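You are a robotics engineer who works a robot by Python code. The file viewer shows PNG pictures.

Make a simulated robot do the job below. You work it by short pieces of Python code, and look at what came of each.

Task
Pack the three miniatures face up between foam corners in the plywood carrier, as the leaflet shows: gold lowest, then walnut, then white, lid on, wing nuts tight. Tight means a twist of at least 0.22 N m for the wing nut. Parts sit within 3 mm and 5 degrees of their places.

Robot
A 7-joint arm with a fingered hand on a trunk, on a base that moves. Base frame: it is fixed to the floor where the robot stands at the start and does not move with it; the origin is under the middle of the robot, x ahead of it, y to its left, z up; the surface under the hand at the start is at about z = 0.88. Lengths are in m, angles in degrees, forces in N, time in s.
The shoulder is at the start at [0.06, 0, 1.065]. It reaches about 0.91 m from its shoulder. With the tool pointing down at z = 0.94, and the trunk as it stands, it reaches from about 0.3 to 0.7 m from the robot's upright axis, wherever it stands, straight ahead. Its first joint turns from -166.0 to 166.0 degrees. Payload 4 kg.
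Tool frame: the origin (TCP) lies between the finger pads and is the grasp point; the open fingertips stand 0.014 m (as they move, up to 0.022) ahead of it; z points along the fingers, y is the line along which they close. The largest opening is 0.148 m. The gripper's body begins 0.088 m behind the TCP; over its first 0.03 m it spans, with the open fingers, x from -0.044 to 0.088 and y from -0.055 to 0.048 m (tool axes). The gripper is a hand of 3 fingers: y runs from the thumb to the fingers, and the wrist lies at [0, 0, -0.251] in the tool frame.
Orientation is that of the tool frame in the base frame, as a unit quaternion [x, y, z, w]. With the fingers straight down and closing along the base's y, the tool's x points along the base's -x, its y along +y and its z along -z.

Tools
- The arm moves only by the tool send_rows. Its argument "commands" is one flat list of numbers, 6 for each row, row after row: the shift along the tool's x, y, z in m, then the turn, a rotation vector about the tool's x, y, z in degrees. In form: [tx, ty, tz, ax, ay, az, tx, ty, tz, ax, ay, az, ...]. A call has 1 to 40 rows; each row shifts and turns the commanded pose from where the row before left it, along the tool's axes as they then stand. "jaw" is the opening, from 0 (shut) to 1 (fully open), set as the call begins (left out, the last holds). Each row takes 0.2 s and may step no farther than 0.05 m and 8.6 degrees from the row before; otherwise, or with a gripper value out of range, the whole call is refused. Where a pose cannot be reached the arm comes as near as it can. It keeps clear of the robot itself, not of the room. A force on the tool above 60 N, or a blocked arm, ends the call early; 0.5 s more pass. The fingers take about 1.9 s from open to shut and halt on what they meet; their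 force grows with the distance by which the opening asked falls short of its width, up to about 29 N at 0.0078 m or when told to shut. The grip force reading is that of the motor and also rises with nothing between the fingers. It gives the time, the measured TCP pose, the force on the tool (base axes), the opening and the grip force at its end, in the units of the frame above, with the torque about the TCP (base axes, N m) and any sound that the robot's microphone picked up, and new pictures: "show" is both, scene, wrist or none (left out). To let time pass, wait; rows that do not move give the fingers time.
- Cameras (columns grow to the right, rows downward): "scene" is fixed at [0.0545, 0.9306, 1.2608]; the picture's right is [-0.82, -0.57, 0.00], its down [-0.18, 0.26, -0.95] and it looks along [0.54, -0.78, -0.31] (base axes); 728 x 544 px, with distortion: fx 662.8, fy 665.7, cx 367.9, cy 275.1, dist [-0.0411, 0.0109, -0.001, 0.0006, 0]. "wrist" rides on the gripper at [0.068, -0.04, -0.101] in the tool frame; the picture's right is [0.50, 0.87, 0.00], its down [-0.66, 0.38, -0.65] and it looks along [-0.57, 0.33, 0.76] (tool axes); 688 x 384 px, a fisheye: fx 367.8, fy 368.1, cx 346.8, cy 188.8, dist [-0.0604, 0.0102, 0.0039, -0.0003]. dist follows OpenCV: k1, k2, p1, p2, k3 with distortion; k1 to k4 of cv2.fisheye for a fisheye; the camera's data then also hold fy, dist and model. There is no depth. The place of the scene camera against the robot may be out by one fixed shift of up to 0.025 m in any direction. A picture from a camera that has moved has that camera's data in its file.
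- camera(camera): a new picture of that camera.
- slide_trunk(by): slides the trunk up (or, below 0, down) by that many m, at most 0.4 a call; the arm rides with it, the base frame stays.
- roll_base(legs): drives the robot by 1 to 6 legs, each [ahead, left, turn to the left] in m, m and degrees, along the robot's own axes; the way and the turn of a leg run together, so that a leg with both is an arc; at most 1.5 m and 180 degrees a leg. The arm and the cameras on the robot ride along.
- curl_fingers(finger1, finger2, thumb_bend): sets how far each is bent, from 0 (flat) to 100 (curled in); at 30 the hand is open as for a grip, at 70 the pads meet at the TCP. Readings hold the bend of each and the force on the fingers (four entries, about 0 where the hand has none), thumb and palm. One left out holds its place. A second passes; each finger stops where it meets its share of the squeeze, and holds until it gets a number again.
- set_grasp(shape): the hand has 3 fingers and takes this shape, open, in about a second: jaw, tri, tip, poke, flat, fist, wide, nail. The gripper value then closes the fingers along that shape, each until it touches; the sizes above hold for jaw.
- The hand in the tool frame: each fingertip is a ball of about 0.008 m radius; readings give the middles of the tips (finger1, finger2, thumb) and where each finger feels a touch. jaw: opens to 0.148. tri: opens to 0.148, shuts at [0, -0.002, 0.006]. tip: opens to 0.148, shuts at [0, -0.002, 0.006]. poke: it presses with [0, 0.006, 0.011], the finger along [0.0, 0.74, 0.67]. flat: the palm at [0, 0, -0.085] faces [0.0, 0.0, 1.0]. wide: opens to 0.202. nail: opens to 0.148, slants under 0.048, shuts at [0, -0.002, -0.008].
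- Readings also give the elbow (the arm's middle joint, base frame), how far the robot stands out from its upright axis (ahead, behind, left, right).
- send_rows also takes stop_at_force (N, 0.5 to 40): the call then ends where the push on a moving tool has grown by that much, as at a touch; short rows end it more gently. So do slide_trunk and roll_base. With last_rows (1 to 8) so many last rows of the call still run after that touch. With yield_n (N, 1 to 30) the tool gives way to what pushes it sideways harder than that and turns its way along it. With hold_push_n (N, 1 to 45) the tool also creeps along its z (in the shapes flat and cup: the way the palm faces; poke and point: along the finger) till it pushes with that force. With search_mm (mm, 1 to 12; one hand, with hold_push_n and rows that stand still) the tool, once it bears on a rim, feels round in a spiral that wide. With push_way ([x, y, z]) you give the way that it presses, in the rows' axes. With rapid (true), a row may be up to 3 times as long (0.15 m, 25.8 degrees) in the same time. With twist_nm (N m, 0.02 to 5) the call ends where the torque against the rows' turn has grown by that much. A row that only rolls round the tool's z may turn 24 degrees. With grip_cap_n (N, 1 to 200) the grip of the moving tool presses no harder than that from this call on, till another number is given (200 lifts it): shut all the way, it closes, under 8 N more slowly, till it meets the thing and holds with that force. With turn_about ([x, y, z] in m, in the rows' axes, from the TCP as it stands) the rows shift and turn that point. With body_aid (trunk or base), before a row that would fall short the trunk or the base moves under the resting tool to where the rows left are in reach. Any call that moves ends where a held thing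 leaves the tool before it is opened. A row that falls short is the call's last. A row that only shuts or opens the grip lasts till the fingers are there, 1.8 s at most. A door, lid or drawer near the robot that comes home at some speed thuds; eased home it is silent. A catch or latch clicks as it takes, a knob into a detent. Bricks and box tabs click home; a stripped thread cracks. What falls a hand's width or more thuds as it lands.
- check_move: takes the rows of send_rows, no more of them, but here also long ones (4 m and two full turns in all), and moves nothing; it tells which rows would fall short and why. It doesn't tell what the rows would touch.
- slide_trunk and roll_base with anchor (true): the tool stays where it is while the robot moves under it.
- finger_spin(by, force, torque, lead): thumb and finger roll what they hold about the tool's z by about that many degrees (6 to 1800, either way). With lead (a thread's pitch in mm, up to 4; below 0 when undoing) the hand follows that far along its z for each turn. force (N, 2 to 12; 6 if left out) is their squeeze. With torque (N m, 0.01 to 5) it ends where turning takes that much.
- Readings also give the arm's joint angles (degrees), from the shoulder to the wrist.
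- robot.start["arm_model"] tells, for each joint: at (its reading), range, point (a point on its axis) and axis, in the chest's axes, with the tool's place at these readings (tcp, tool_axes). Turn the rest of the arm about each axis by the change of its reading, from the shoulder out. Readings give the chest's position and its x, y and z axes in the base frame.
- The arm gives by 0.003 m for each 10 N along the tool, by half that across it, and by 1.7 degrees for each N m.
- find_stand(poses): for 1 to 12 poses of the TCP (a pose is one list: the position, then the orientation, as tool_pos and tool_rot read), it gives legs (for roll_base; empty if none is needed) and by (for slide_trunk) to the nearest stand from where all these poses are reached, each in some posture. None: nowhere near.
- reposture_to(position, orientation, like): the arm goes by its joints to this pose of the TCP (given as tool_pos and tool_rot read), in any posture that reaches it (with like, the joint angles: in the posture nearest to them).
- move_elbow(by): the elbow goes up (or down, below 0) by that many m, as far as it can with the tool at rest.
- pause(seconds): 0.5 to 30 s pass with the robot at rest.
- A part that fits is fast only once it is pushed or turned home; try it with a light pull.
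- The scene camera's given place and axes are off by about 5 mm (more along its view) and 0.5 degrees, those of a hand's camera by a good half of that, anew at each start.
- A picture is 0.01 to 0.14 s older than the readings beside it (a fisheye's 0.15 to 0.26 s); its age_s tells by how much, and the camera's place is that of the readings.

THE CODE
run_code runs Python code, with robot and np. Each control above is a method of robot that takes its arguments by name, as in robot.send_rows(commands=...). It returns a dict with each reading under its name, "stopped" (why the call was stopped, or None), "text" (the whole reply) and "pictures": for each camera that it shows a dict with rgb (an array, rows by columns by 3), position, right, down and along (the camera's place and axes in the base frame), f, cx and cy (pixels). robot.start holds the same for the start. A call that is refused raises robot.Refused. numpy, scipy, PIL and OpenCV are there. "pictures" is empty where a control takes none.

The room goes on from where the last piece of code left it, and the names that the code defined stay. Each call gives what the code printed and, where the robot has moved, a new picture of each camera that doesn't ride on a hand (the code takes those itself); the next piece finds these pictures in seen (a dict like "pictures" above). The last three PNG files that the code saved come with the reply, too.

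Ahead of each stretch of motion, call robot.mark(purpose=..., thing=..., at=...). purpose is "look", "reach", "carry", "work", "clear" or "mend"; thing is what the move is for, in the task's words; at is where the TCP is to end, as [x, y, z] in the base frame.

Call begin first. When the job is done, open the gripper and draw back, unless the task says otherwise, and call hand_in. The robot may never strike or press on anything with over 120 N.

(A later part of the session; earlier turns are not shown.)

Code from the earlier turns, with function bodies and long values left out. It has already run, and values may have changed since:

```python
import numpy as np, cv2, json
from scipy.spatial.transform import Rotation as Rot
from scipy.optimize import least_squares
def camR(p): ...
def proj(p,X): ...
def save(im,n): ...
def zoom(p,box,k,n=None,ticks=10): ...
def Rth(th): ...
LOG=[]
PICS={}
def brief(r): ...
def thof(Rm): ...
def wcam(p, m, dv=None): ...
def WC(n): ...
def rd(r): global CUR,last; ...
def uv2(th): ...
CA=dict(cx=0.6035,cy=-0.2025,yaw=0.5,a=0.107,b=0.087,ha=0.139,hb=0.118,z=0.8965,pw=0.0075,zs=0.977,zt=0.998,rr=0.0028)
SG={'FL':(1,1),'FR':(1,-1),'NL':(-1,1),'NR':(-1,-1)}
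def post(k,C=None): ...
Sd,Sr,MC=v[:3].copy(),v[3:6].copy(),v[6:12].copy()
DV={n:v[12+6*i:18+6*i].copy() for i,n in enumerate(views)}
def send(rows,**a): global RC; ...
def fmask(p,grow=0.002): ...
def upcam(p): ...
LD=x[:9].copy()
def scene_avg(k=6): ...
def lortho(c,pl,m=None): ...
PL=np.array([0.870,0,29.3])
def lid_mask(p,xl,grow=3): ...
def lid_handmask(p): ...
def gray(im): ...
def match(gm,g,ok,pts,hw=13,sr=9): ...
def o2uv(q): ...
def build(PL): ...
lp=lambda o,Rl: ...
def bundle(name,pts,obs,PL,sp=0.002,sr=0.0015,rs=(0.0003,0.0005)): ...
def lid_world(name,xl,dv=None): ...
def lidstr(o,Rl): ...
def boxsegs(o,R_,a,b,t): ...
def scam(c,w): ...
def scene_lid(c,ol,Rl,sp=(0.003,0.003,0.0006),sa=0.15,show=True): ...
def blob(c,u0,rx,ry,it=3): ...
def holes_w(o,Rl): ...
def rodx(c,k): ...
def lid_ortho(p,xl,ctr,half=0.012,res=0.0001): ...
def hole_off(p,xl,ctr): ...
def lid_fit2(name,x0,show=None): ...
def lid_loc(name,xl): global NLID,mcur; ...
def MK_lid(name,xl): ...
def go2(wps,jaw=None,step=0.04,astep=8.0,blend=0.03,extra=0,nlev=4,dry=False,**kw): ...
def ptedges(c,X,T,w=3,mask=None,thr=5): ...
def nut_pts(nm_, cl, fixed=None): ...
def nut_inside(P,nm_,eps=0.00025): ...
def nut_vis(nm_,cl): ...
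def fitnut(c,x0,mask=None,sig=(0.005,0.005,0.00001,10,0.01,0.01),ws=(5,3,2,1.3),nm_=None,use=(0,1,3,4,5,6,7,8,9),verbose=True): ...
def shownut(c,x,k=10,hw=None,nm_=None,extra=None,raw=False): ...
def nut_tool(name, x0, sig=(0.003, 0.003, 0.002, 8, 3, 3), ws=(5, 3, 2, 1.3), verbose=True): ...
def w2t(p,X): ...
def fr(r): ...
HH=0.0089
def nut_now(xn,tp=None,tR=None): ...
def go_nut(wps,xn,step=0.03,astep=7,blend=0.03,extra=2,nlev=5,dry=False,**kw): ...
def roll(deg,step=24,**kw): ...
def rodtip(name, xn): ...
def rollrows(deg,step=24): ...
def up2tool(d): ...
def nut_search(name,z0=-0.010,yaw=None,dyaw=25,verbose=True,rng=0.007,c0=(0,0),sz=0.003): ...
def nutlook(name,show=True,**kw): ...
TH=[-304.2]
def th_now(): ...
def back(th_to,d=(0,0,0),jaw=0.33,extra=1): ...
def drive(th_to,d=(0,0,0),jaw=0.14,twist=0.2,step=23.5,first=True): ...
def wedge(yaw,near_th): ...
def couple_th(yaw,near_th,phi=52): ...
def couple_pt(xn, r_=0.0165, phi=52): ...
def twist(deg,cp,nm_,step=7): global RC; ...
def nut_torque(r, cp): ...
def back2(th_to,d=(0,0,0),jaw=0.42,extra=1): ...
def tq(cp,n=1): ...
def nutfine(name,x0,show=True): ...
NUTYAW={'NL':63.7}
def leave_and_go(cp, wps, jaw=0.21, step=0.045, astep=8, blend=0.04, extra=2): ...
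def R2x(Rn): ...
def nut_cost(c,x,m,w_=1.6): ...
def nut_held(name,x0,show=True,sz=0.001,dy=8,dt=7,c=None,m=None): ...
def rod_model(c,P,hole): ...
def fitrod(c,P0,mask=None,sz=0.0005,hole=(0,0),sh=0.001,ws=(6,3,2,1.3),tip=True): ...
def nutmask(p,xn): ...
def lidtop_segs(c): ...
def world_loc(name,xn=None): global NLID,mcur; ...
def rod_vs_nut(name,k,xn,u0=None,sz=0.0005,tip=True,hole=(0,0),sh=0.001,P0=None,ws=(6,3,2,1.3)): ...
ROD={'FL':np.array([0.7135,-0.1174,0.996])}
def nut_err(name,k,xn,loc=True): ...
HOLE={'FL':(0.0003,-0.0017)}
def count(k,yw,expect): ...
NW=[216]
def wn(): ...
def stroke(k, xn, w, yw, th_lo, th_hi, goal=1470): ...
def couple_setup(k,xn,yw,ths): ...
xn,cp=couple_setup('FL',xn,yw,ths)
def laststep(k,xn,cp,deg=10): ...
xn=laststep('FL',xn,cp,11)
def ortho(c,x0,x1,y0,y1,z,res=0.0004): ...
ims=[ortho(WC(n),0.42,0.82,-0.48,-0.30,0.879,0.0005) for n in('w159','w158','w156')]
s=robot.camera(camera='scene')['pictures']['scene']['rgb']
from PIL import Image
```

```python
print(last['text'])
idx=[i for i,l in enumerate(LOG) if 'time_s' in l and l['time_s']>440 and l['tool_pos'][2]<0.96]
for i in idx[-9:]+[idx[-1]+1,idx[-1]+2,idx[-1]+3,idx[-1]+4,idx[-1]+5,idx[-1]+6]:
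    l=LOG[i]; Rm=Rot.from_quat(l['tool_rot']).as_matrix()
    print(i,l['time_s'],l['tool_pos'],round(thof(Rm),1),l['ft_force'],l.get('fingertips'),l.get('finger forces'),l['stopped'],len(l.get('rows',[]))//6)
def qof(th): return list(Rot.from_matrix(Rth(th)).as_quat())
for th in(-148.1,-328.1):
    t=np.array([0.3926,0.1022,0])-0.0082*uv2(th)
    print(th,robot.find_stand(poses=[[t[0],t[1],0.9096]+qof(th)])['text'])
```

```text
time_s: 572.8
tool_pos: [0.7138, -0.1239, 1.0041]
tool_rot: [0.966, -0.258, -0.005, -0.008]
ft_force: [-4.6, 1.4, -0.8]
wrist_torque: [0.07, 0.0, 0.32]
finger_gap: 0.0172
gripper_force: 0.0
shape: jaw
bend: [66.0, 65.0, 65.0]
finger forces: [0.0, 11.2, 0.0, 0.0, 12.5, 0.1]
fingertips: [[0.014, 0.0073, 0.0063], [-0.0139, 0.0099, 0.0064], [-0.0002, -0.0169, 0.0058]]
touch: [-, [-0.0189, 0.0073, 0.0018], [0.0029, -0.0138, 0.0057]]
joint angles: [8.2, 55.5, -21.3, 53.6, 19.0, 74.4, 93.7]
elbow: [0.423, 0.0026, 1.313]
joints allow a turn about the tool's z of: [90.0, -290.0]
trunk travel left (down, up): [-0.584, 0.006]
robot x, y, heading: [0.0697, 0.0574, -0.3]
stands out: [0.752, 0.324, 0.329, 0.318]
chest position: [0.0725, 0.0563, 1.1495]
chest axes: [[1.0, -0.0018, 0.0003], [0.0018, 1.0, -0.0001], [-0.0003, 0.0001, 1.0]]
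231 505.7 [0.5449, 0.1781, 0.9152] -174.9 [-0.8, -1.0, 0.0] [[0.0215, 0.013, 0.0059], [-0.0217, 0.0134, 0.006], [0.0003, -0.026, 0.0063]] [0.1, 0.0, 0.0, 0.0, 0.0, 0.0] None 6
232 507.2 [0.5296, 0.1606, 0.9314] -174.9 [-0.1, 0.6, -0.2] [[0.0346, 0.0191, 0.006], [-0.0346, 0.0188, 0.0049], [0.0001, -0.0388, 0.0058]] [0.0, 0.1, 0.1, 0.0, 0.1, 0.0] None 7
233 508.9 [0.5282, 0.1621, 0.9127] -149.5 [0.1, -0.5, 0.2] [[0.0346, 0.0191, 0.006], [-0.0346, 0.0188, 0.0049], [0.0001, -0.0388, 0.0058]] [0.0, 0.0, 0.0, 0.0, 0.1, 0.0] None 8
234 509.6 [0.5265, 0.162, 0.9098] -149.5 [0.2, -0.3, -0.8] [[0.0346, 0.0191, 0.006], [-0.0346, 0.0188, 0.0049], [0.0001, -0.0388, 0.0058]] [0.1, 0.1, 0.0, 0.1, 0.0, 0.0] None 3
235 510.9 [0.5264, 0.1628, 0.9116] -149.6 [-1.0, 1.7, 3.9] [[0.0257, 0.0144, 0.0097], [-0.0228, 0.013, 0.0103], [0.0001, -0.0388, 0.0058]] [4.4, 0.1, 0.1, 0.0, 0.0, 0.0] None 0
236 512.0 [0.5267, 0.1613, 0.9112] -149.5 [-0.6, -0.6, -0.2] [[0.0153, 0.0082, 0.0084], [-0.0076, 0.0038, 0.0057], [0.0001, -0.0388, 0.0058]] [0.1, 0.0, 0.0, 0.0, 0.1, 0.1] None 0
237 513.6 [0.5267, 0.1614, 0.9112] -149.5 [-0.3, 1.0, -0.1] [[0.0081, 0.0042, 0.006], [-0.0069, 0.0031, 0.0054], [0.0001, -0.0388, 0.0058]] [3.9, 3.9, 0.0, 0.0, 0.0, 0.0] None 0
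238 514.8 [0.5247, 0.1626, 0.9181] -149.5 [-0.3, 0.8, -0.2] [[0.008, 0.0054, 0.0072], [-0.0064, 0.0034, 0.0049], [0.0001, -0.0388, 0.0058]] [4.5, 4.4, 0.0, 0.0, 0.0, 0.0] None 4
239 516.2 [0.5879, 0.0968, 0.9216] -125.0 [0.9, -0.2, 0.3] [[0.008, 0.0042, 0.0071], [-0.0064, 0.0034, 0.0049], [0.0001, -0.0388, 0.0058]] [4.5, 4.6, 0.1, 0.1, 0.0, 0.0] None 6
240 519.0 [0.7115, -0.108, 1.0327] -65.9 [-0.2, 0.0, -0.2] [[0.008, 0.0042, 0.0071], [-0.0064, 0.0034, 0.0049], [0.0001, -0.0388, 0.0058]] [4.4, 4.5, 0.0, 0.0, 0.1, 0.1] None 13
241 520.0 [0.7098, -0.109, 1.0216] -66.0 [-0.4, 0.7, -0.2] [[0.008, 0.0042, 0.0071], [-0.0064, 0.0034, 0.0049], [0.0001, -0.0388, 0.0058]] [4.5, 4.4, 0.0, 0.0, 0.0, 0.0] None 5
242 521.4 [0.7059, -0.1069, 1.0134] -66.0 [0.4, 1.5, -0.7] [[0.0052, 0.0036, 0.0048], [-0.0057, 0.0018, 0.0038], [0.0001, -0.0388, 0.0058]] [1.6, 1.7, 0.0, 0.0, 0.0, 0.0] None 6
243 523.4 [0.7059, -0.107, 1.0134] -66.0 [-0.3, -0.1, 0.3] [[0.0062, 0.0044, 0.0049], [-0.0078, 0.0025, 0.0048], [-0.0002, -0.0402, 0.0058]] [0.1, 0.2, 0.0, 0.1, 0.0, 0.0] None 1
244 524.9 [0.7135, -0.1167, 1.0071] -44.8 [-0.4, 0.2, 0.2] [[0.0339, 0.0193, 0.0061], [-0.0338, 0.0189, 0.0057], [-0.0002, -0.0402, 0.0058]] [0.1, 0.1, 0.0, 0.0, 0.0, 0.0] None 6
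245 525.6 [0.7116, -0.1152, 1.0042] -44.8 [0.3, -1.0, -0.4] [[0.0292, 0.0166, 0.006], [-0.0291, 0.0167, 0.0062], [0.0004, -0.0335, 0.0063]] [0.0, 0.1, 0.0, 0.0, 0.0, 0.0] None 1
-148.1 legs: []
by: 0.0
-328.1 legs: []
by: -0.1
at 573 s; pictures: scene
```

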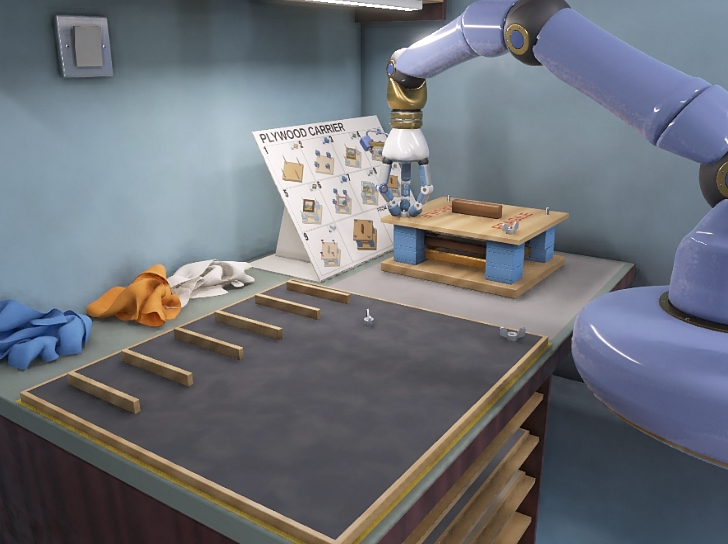

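```python
TH[0]=th_now()
thp=-148.1; tN=np.array([0.3926,0.1022,0])-0.0082*uv2(thp)
robot.mark(purpose='reach',thing='third wing nut',at=[float(tN[0]),float(tN[1]),0.910])
r=leave_and_go(cp,[(0.60,-0.02,1.032,-228),(tN[0]+0.012,tN[1]-0.006,0.965,-156),(tN[0],tN[1],0.932,thp)],jaw=0.42)
if r:
    print(r['joint angles']); fr(r)
    xn,w,yw=nutlook(wn(),z0=0.8968-r['tool_pos'][2],c0=(0,-0.008),yaw=90,dyaw=15,rng=0.008)
    save(PICS['w%d'%NW[0]]['rgb'],'b.png')
```

```text
t 577.6 stop None pos [0.4007, 0.1064, 0.9334] th -148.41 z [ 2.7e-03  8.0e-04 -1.0e+00] F [-0.5, -0.1, 0.6] T [0.02, -0.02, 0.01] gap 0.0619 gf 0.0
[-1.7, 13.7, 9.5, 143.7, -5.9, 22.8, -15.4]
{'mean force': [-0.08, -0.15, -0.49], 'finger forces': [0.0, 0.0, 0.0, 0.0, 0.1, 0.0], 'fingertips': [[0.0337, 0.0195, 0.0064], [-0.0341, 0.0197, 0.0064], [0.0006, -0.0384, 0.006]], 'touch': None}
nut [ 0.0022 -0.0091 -0.0362] [90.3  0.1 -0. ] sd [0.26 0.13 0.49] [0.3 0.4 0.3] n 106 med 0.17
w229 world [0.3929 0.1009 0.8949] yaw 32.1 off [-6.5 -6.7] tip 0.1
at 578 s; pictures: scene, a.png, b.png
```

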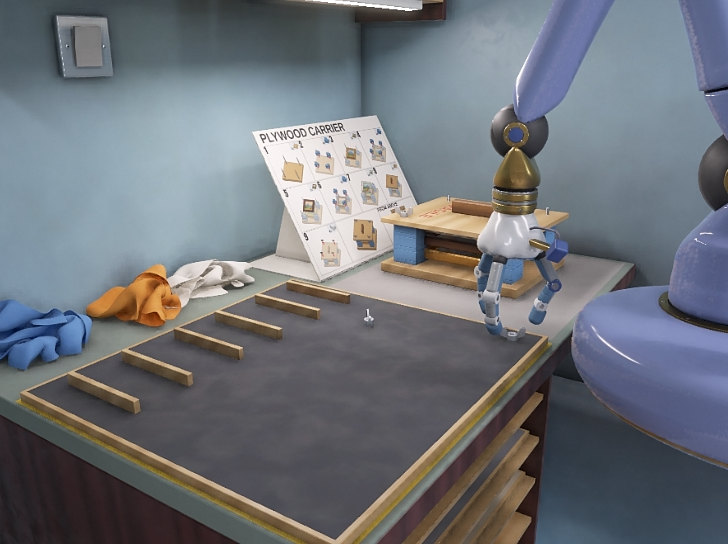

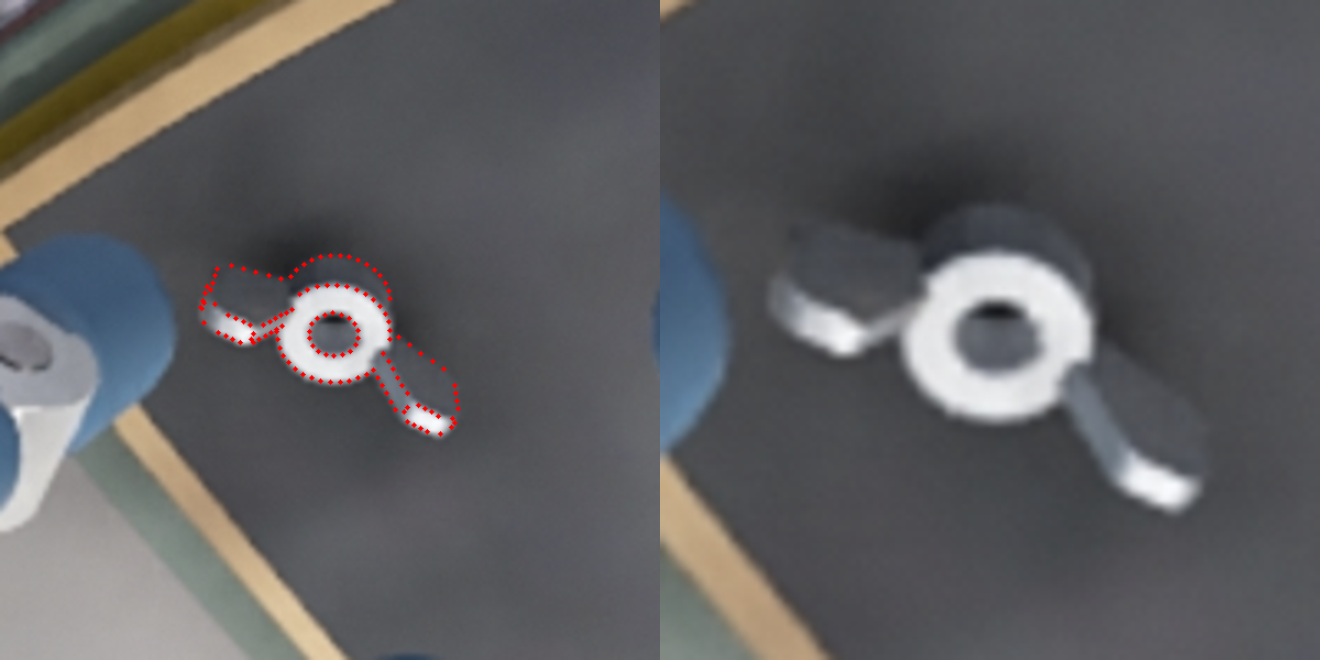

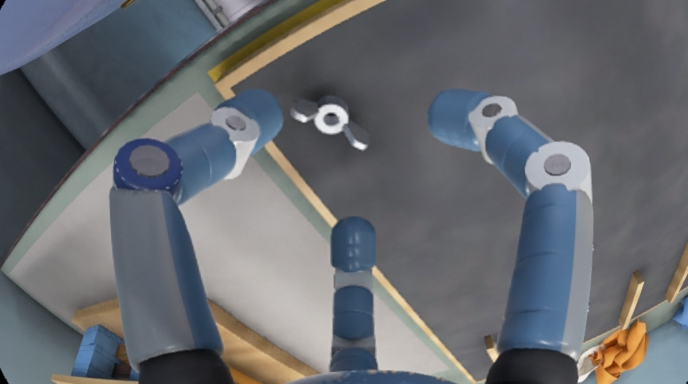

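```python
rd(robot.curl_fingers(finger1=65,finger2=65)); fr(last)
d=np.array([0.0022,-0.0009,-0.0228])
rows=up2tool(d*[0.7,0.7,0.45])+[0,0,0]+up2tool(d*[0.3,0.3,0.37])+[0,0,0]+up2tool(d*[0,0,0.18])+[0,0,0]+[0.0]*12
r=send(rows); brief(r); fr(r)
xn,w,yw=nutlook(wn(),z0=-0.0134,c0=(0,-0.008),yaw=90,dyaw=9,rng=0.004)
```

```text
{'mean force': [-0.1, -0.03, 0.09], 'finger forces': [0.1, 0.0, 0.0, 0.0, 0.1, 0.0], 'fingertips': [[0.0175, 0.0099, 0.0069], [-0.0204, 0.012, 0.0074], [0.0006, -0.0384, 0.006]], 'touch': None}
t 579.9 stop None pos [0.4023, 0.1031, 0.908] th -148.41 z [ 2.7e-03  8.0e-04 -1.0e+00] F [-0.3, 0.6, 0.2] T [-0.01, 0.0, 0.0] gap 0.0354 gf 0.0
{'mean force': [0.09, -0.09, -0.34], 'finger forces': [0.0, 0.1, 0.1, 0.0, 0.0, 0.0], 'fingertips': [[0.0151, 0.0098, 0.0058], [-0.0144, 0.0076, 0.0064], [0.0006, -0.0384, 0.006]], 'touch': None}
nut [-0.0007 -0.0089 -0.0111] [90.5  0.1  0. ] sd [0.21 0.11 0.34] [0.3 0.4 0.3] n 107 med 0.22
w230 world [0.3943 0.1007 0.8971] yaw 32.1 off [-8.  -4.1] tip 6.4
at 580 s; pictures: scene, a.png
```

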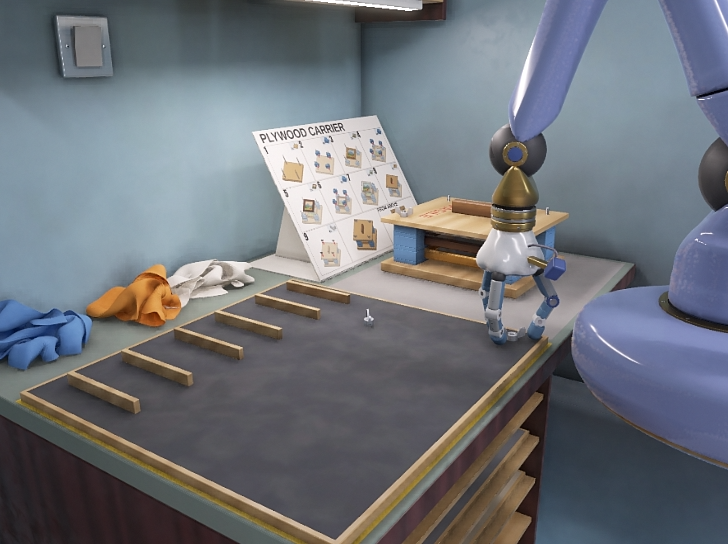

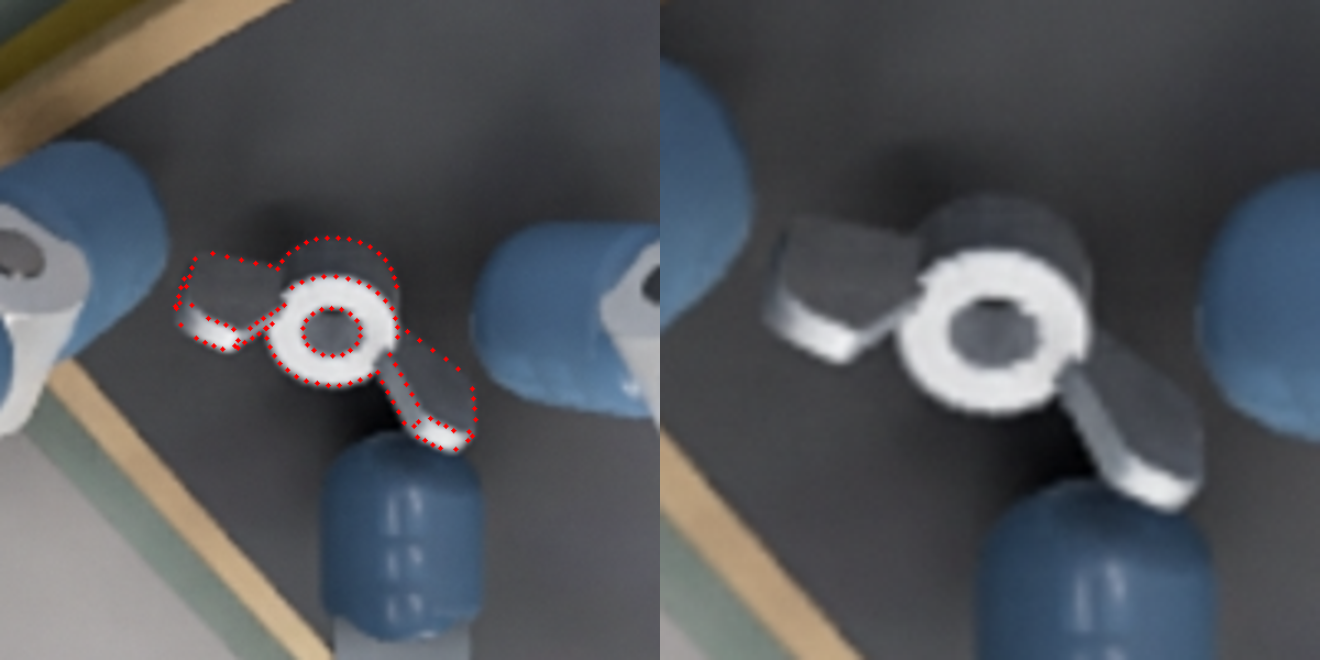

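```python
r=send(up2tool([-0.0006,-0.0006,0.0015])+[0,0,0]+[0.0]*6); brief(r)
xn,w,yw=nutlook(wn(),z0=-0.0125,c0=(0,-0.008),yaw=90,dyaw=9,rng=0.003)
if abs(xn[0])<0.0018 and -0.0105<xn[1]<-0.007 and -0.0142<xn[2]<-0.0115:
    rd(robot.curl_fingers(finger1=71.3,finger2=71.3)); fr(last); print(last['bend'])
    xh=nut_held(wn(),xn.copy()); print(xh)
```

```text
t 580.4 stop None pos [0.401, 0.104, 0.9109] th -148.41 z [ 2.7e-03  8.0e-04 -1.0e+00] F [-0.8, 1.3, 0.1] T [0.01, 0.04, -0.03] gap 0.0354 gf 0.1
nut [-0.0009 -0.0084 -0.0115] [90.3 -0.   0.1] sd [0.21 0.11 0.34] [0.3 0.4 0.3] n 112 med 0.24
w231 world [0.3941 0.0995 0.8973] yaw 32.0 off [-7.6 -3.7] tip 6.4
{'mean force': [-0.01, -0.02, 0.1], 'finger forces': [4.5, 4.5, 0.0, 0.1, 0.0, 0.0], 'fingertips': [[0.008, 0.0029, 0.0065], [-0.0068, 0.0018, 0.0044], [0.0006, -0.0384, 0.006]], 'touch': [[0.0022, 0.0031, 0.0058], [-0.0008, 0.0023, 0.0044], None]}
[70.0, 70.0, 53.0]
nut [-0.     -0.0102 -0.0125] [87.6  1.   0.3] sd [0.2  0.09 0.34] [0.4 0.4 0.4] n 96 med 0.18
[-9.92418442e-06 -1.01867715e-02 -1.24790844e-02  8.76442066e+01
  1.00516729e+00  3.22652584e-01]
at 582 s; pictures: scene, a.png
```

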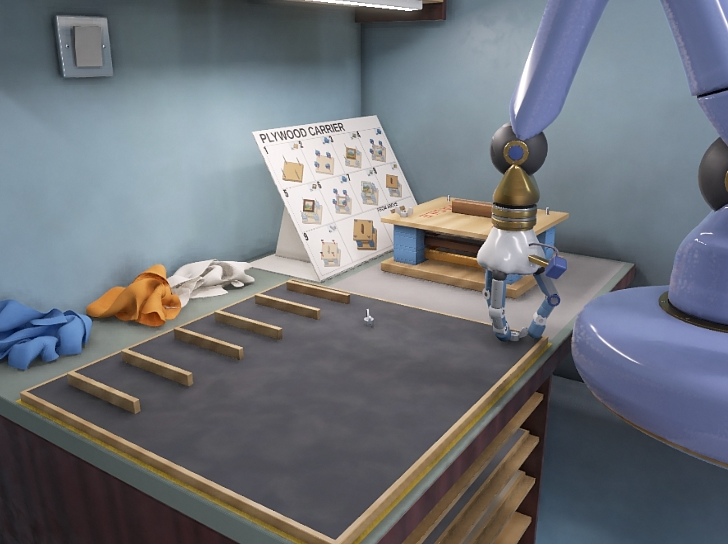

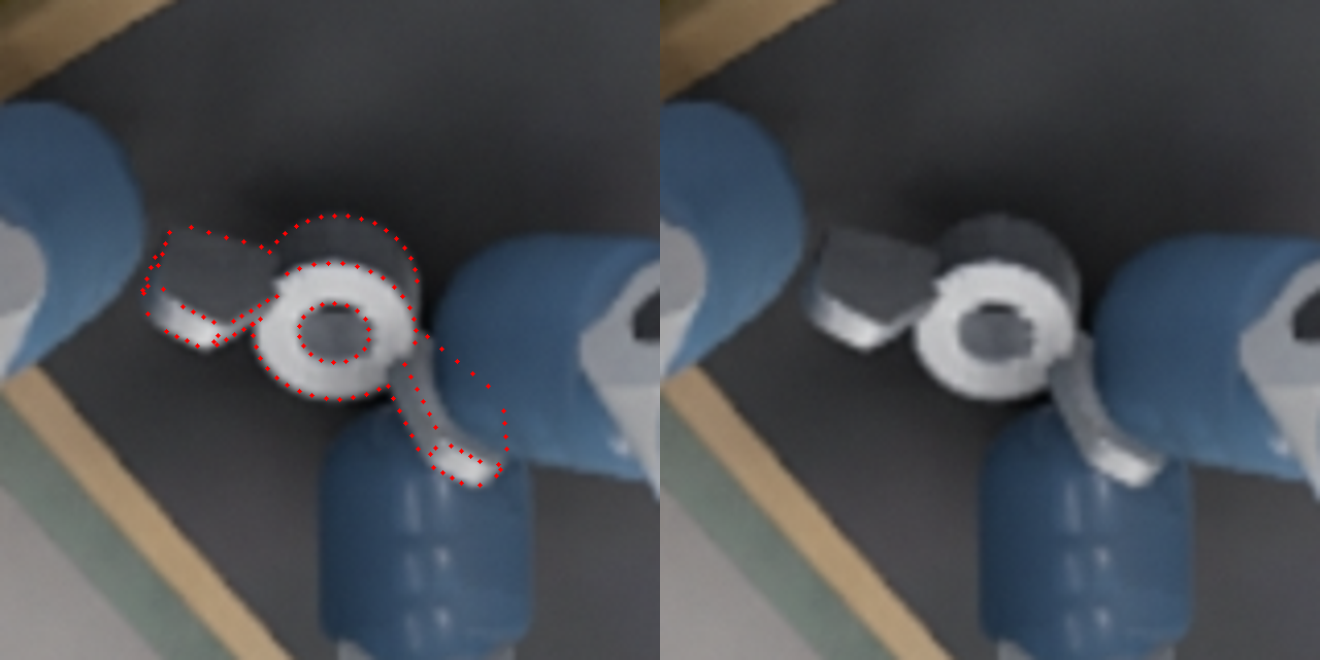

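```python
k='NR'; P=post(k); print(P)
robot.mark(purpose='carry',thing='third wing nut',at=[float(P[0]+0.002),float(P[1]+0.010),1.014])
o,_=nut_now(xh); print(o)
r=go_nut([(o[0],o[1],o[2]+0.010,-148.4),(o[0]+0.004,o[1]-0.012,o[2]+0.026,-145)],xh,step=0.012,blend=0.008,extra=1)
fr(r); xh=nut_held(wn(),xh.copy()); print(xh.round(4))
```

```text
[ 0.49496015 -0.29187425  0.        ]
[0.39338509 0.09790035 0.88732546]
t 582.9 stop None pos [0.4062, 0.0914, 0.9367] th -145.54 z [-0.0118 -0.0096 -0.9999] F [0.5, 0.2, 0.3] T [0.0, -0.02, 0.03] gap 0.0286 gf 5.8
{'mean force': None, 'finger forces': [6.2, 6.2, 0.0, 0.0, 0.1, 0.0], 'fingertips': [[0.0077, 0.0041, 0.0055], [-0.0068, 0.003, 0.0063], [0.0006, -0.0384, 0.006]], 'touch': [[0.0014, 0.0038, 0.0059], [-0.0007, 0.004, 0.006], None]}
nut [ 0.     -0.0095 -0.014 ] [87.9  2.4 -0.1] sd [0.22 0.11 0.38] [0.4 0.4 0.4] n 95 med 0.19
[ 0.00000e+00 -9.50000e-03 -1.40000e-02  8.79037e+01  2.42050e+00
 -6.67000e-02]
at 583 s; pictures: scene, a.png
```

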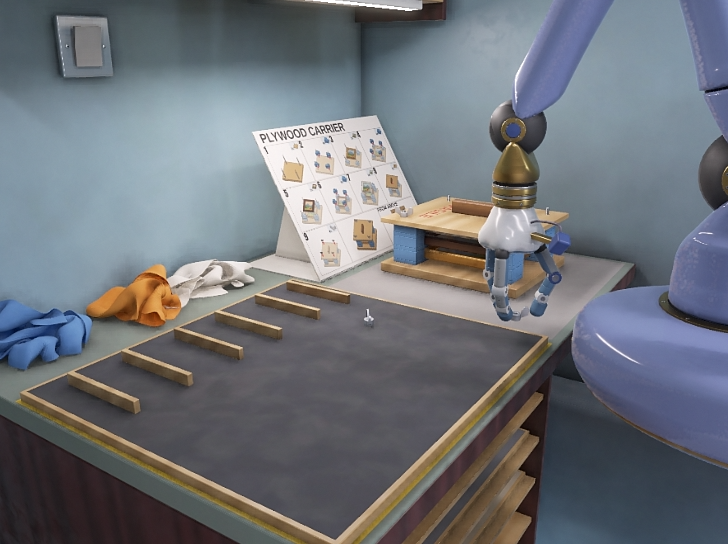

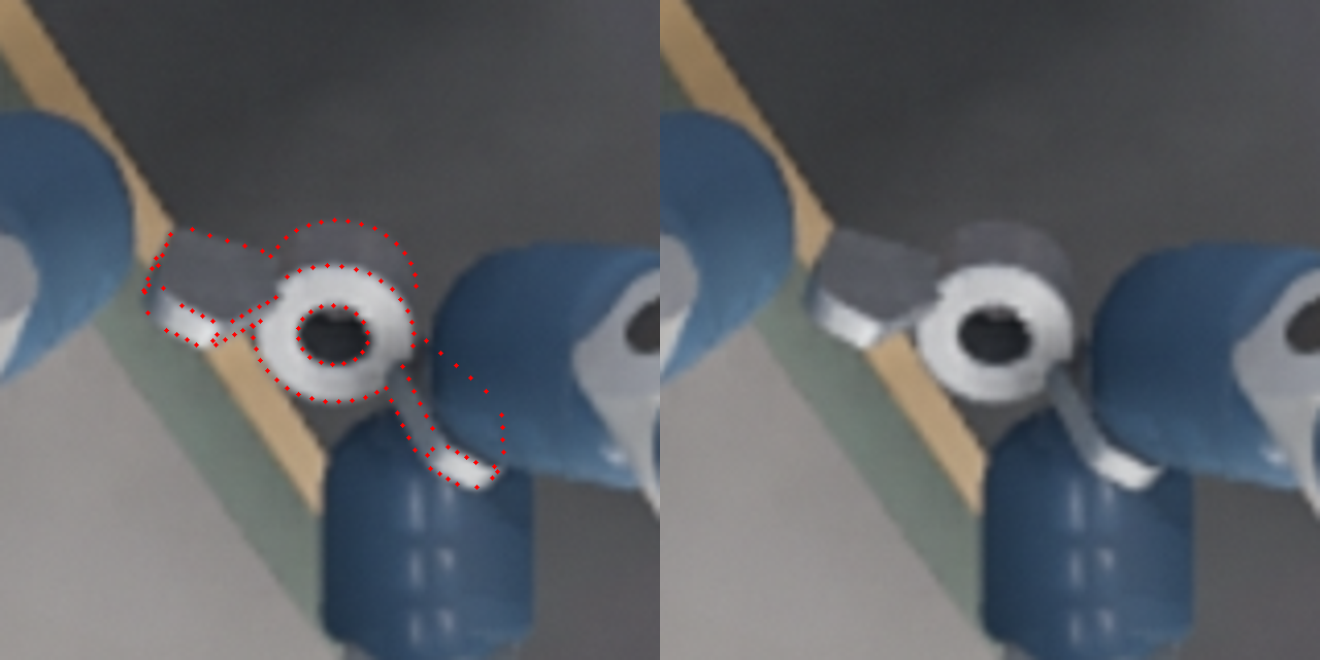

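```python
r=go_nut([(0.415,0.02,1.022,-132),(0.487,-0.262,1.024,-103),(P[0],P[1],1.0095,-100)],xh,step=0.035,blend=0.04,extra=2)
fr(r); print(r['joint angles'])
xh=nut_held(wn(),xh.copy(),show=False); print(xh.round(4))
nm='w%d'%NW[0]; save(np.array(Image.fromarray(PICS[nm]['rgb']).resize((1376,768),Image.LANCZOS)),'b.png')
c=WC(nm); print(proj(c,(P+[0,0,0.9955])[None]),proj(c,(P+[0,0,0.9824])[None]))
```

```text
t 586.2 stop None pos [0.4957, -0.2829, 1.0359] th -100.21 z [-0.0077 -0.0415 -0.9991] F [0.2, -0.5, -0.1] T [-0.01, 0.02, -0.02] gap 0.0287 gf 5.9
{'mean force': [0.72, -0.58, -0.17], 'finger forces': [6.0, 6.0, 0.0, 0.0, 0.0, 0.1], 'fingertips': [[0.0077, 0.0041, 0.0055], [-0.0071, 0.0046, 0.0056], [0.0006, -0.0384, 0.006]], 'touch': [[0.0024, 0.0041, 0.0054], [-0.0009, 0.0041, 0.0067], None]}
[39.8, 29.4, -3.0, 92.0, -0.8, 57.3, -121.7]
nut [-0.0012 -0.0096 -0.0119] [87.8  3.1 -2.7] sd [0.22 0.09 0.37] [0.4 0.3 0.4] n 94 med 0.24
[-1.20000e-03 -9.60000e-03 -1.19000e-02  8.77865e+01  3.11590e+00
 -2.69670e+00]
[[336.39454228 113.54230008]] [[338.16597612 100.98981716]]
at 586 s; pictures: scene, b.png
```

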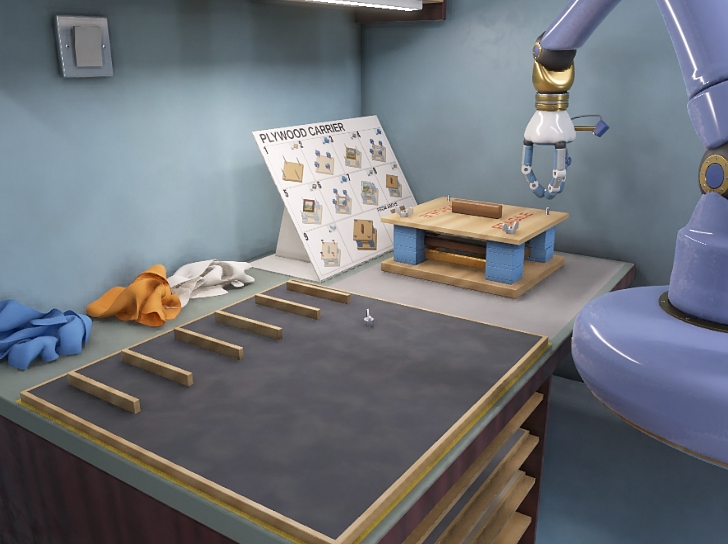

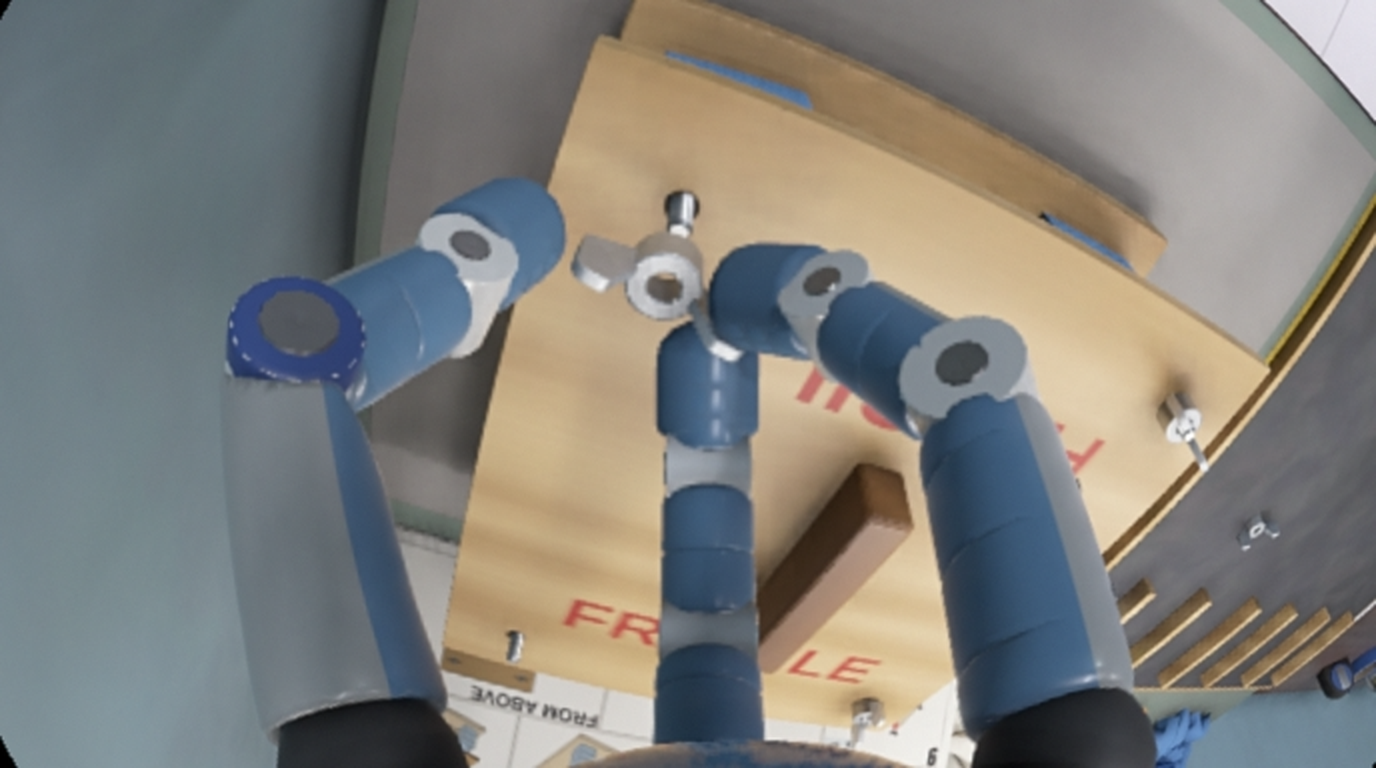

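```python
print(LD)
def lid_cam(name,xn=None,show=True,use=None,ws=(8,4,2,1.4)):
    p=PICS[name]; m=fmask(p,grow=0.002); m[366:]=1
    if xn is not None: m|=nutmask(p,xn)
    SS=np.array(lidtop_segs(None)); SS=SS[:8] if use is None else SS[list(use)]
    X=[];T=[];I=[]
    for i,(a,b) in enumerate(SS):
        L=np.linalg.norm(b-a); n=max(4,int(L/0.003)); t=np.linspace(0.004/L,1-0.004/L,n); X.append(a+(b-a)*t[:,None]); T.append(np.tile((b-a)/L,(n,1))); I+=[i]*n
    X=np.concatenate(X);T=np.concatenate(T);I=np.array(I); dv=np.zeros(6); sg=np.r_[[0.003]*3,[np.radians(0.6)]*3]
    for w_ in ws:
        c=wcam(p,MC,dv); ok=np.where((X-c['position'])@camR(c)[2]>0.02)[0]; J,U,N=ptedges(c,X[ok],T[ok],w_,m,thr=4); J=ok[J]
        def f(x):
            e=((proj(wcam(p,MC,x),X[J])-U)*N).sum(1)/(0.18*w_); return np.r_[0.5*np.sign(e)*np.sqrt(2*np.log1p(e*e/2)),x/sg]
        o=least_squares(f,dv,x_scale=sg); dv=o.x
    C=np.linalg.inv(o.jac.T@o.jac); c=wcam(p,MC,dv); e=((proj(c,X[J])-U)*N).sum(1); DV[name]=dv.copy()
    print('dv',(dv[:3]*1e3).round(2),np.degrees(dv[3:]).round(2),'sd',(np.sqrt(np.diag(C))[:3]*1e3).round(2),[(i,int((I[J]==i).sum()),round(float(np.median(e[I[J]==i])),2),round(float(e[I[J]==i].std()),2)) for i in range(len(SS)) if (I[J]==i).any()])
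    if show:
        im=np.array(Image.fromarray(p['rgb']).resize((1376,768),Image.LANCZOS))
        for q in proj(c,X[J]): cv2.circle(im,(int((q[0]+0.5)*2),int((q[1]+0.5)*2)),1,(255,0,0),-1)
        save(im,'b.png')
lid_cam(nm,xh)
x,d,Rn=rod_vs_nut(nm,'NR',xh,u0=(340.5,115.5))
```

```text
[0.49117702 0.45394172 0.89890601 1.24465945 0.14       0.12
 0.04870258 0.0078     0.02449439]
dv [ 0.32 -2.4  -1.45] [ 0.3  -0.03  0.12] sd [0.08 0.16 0.19] [(0, 55, 0.02, 0.18), (1, 80, 0.01, 0.38), (2, 80, 0.04, 0.17), (3, 44, 0.05, 0.43), (5, 20, -0.3, 0.53), (6, 5, -1.02, 0.97), (7, 32, -0.15, 0.11)]
rod [ 0.4955 -0.2921  0.9954] hole [ 0.18 -0.76] n [ 8 16 12] sd [0.26 0.08 0.49 0.16 0.13]
nut bottom [ 0.4937 -0.2943  1.014 ] axis [-0.049 -0.009  0.999] rod - nut (mm) [  1.77   2.21 -18.63]
at 586 s; pictures: b.png, a.png
```

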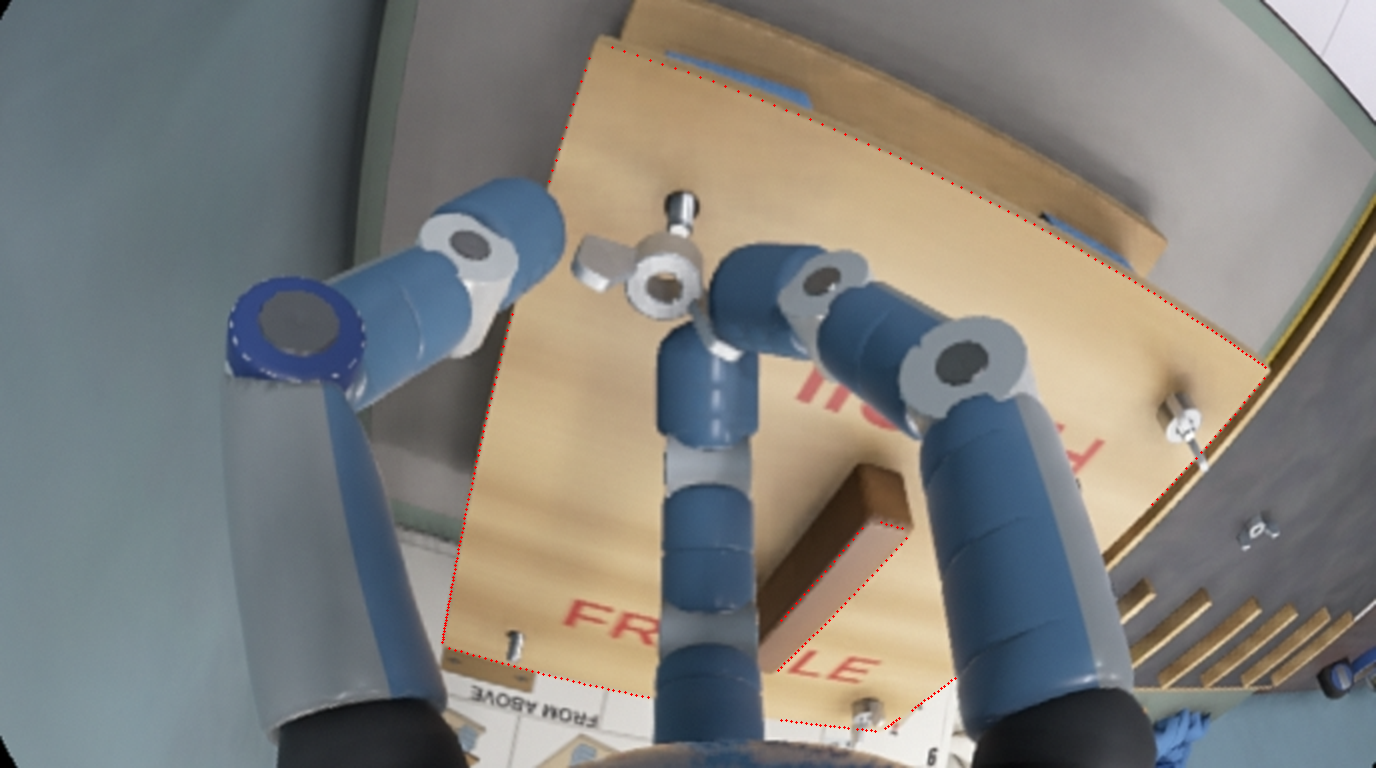

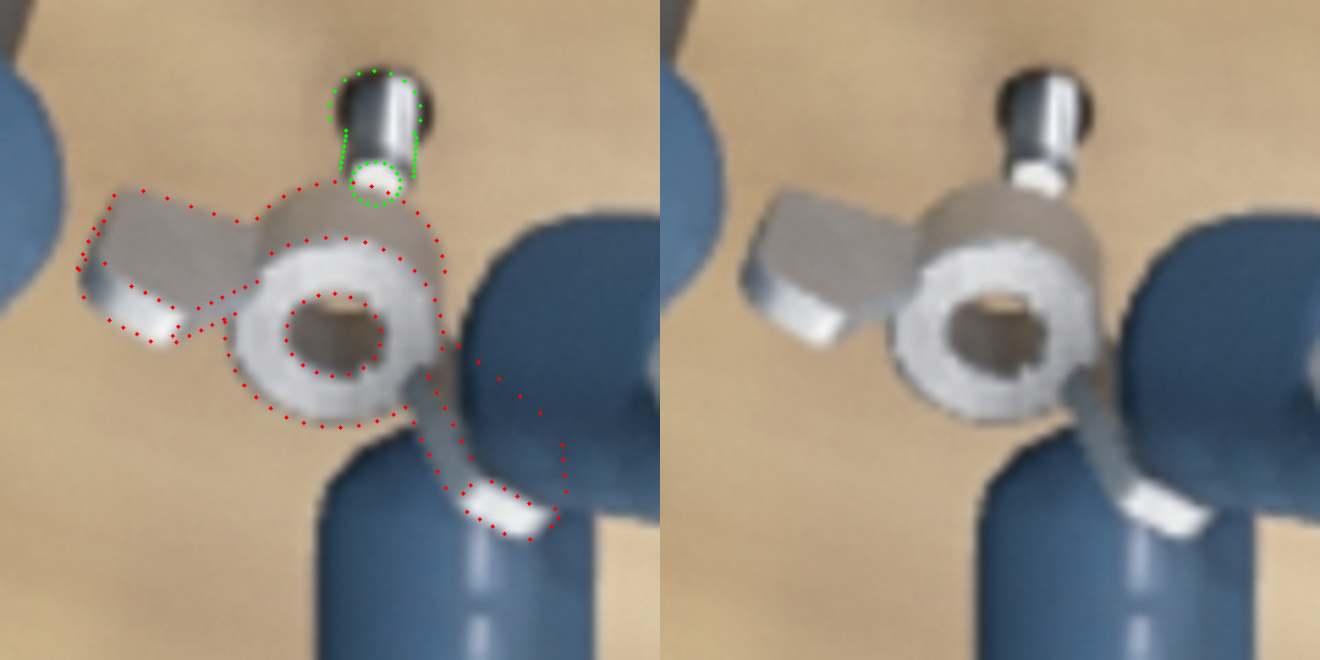

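```python
p=PICS[nm]; cu=upcam(p); m=fmask(p,grow=-0.0005)
cam=np.array(cu['position'])
for z in (-0.0115,-0.0125,-0.0135,-0.0145):
    x0=xh.copy(); dd=(xh[:3]-cam); x0[:3]=cam+dd*(z-cam[2])/dd[2]; x0[4:]=[2.4,-1]
    x_=fitnut(cu,x0,m,sig=(0.003,0.003,0.00005,10,10,10),ws=(1.8,1.3),use=tuple(range(10)),verbose=False)
    print(z,(x_[:3]*1e3).round(2),x_[3:].round(1),round(nut_cost(cu,x_,m),2))
    if z==-0.0135: xa=x_
save(np.hstack([shownut(cu,xa,hw=50),shownut(cu,xa,hw=50,raw=True)]),'a.png')
sc=scene_avg(8); save(zoom(sc,(515,170,580,225),16),'c.png')
```

```text
-0.0115 [ -1.42  -9.73 -11.5 ] [87.8  3.  -2.9] 66.56
-0.0125 [ -0.85  -9.49 -12.49] [88.   3.3 -2.5] 63.38
-0.0135 [ -0.33  -9.26 -13.49] [88.4  3.6 -2.1] 60.89
-0.0145 [  0.2   -9.01 -14.49] [88.6  3.7 -1.5] 56.59
at 586 s; pictures: a.png, c.png
```

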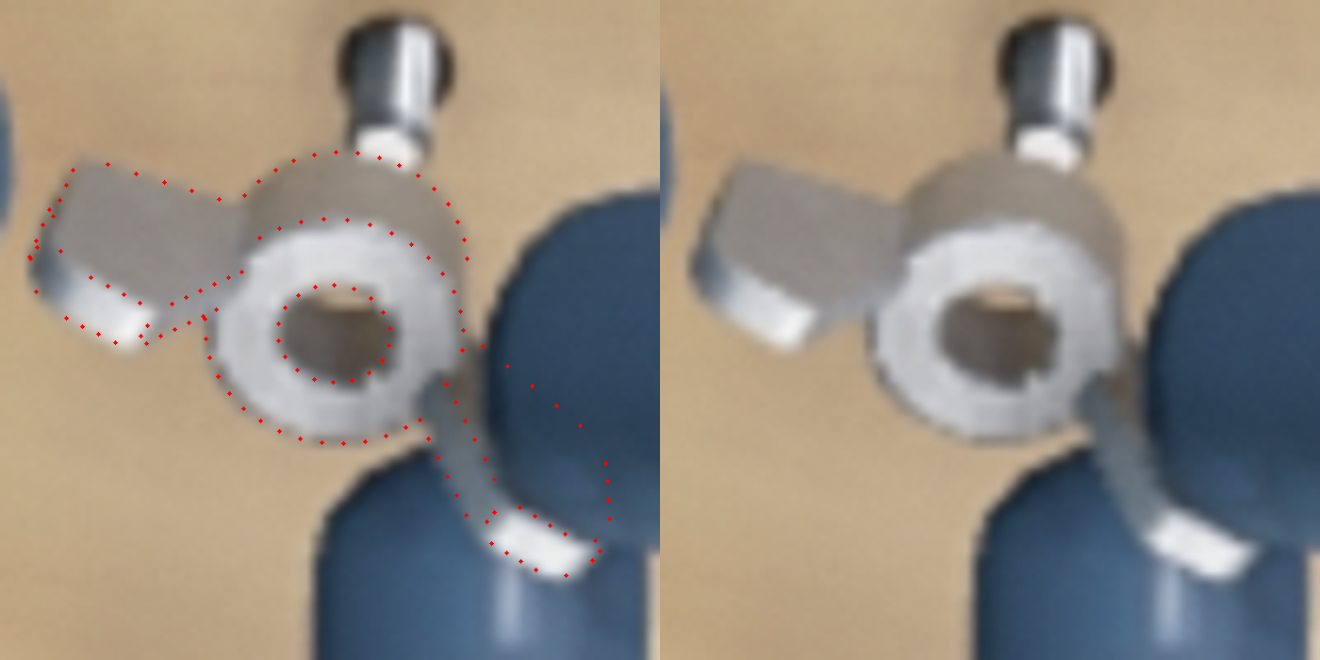

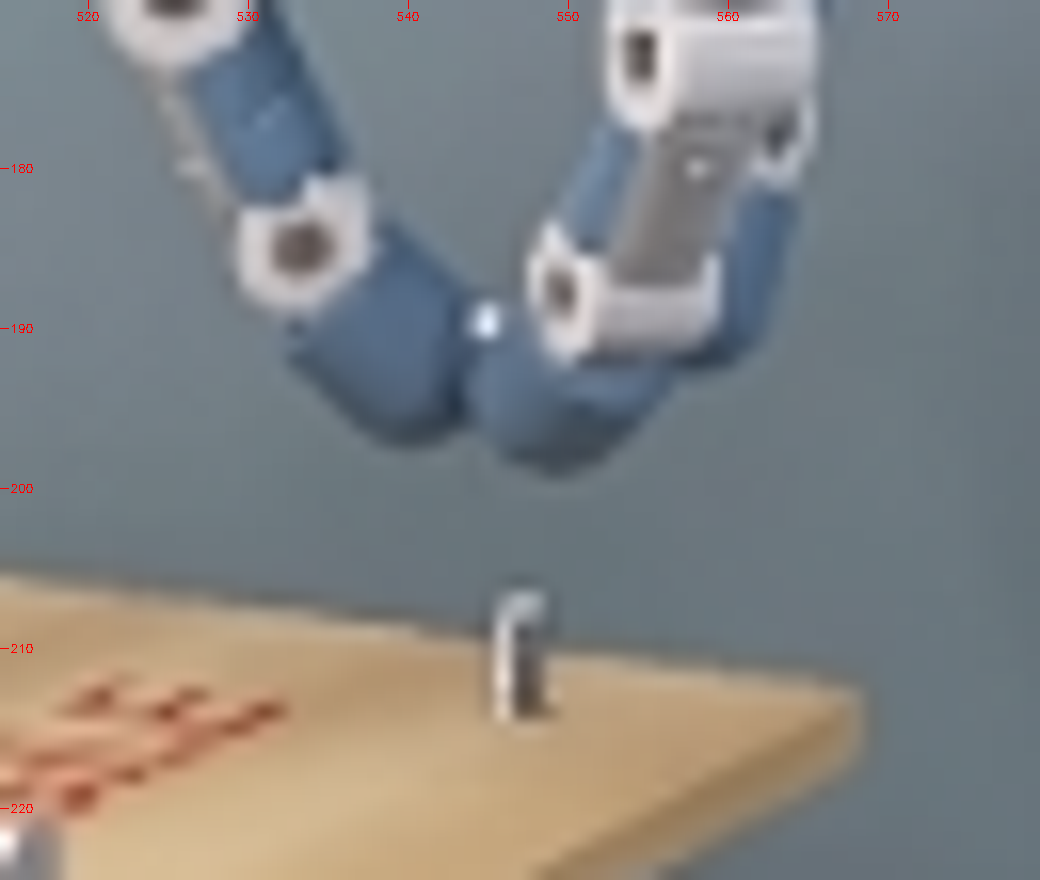

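```python
xh=np.array([-0.00075,-0.00945,-0.0127,88,3.3,-2.4])
ROD['NR']=np.array([0.4955,-0.2921,0.9956]); HOLE['NR']=(0.0002,0.0002)
o,Rn=lid_world(nm,xh,DV[nm]); nb=o-Rn[:,2]*HH; d=ROD['NR']-nb; print(nb,d,Rn[:,2])
o0,_=nut_now(xh); tgt=o0+d+[0,0,0.0035]
r=go_nut([(tgt[0],tgt[1],tgt[2],-100)],xh,step=0.005,extra=2,nlev=3); fr(r)
nm=wn(); x_=nut_held(nm,xh.copy(),show=False,dy=3,dt=3,sz=0.0004); xh=0.5*x_+0.5*xh
lid_cam(nm,xh,show=False)
_,d=nut_err(nm,'NR',xh,loc=False)
```

```text
[ 0.49414135 -0.29416126  1.01312072] [ 0.00135865  0.00206126 -0.01752072] [-0.04402274 -0.01330186  0.99894197]
t 587.5 stop None pos [0.4991, -0.2806, 1.0208] th -99.80 z [-0.0504 -0.0498 -0.9975] F [-0.6, 0.5, -0.6] T [0.0, -0.03, 0.02] gap 0.0287 gf 6.4
{'mean force': [0.03, -0.08, -0.13], 'finger forces': [6.0, 6.0, 0.0, 0.0, 0.0, 0.1], 'fingertips': [[0.0077, 0.0041, 0.0055], [-0.0071, 0.0046, 0.0056], [0.0006, -0.0384, 0.006]], 'touch': [[0.0019, 0.0034, 0.0058], [-0.0013, 0.0046, 0.0066], None]}
nut [-0.0006 -0.0094 -0.0131] [88.   3.1 -1.7] sd [0.19 0.09 0.33] [0.5 0.4 0.5] n 88 med 0.36
dv [ 0.45  2.26 -0.78] [-1.14  0.09 -0.24] sd [0.15 0.31 0.33] [(0, 22, 0.3, 0.58), (1, 65, -0.03, 0.73), (2, 70, 0.03, 0.21), (3, 28, 0.26, 0.38), (5, 19, -0.5, 0.64), (6, 5, -0.62, 0.26), (7, 30, -0.57, 0.33)]
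nut [-0.0005 -0.0093 -0.0133] [88.1  3.2 -1.6] sd [0.22 0.1  0.39] [0.5 0.4 0.5] n 88 med 0.40
nut bottom [ 0.4964 -0.2909  0.9976] axis [0.013 0.022 1.   ] rod - nut (mm) [-0.86 -1.25 -1.97]
at 588 s; pictures: scene, a.png
```

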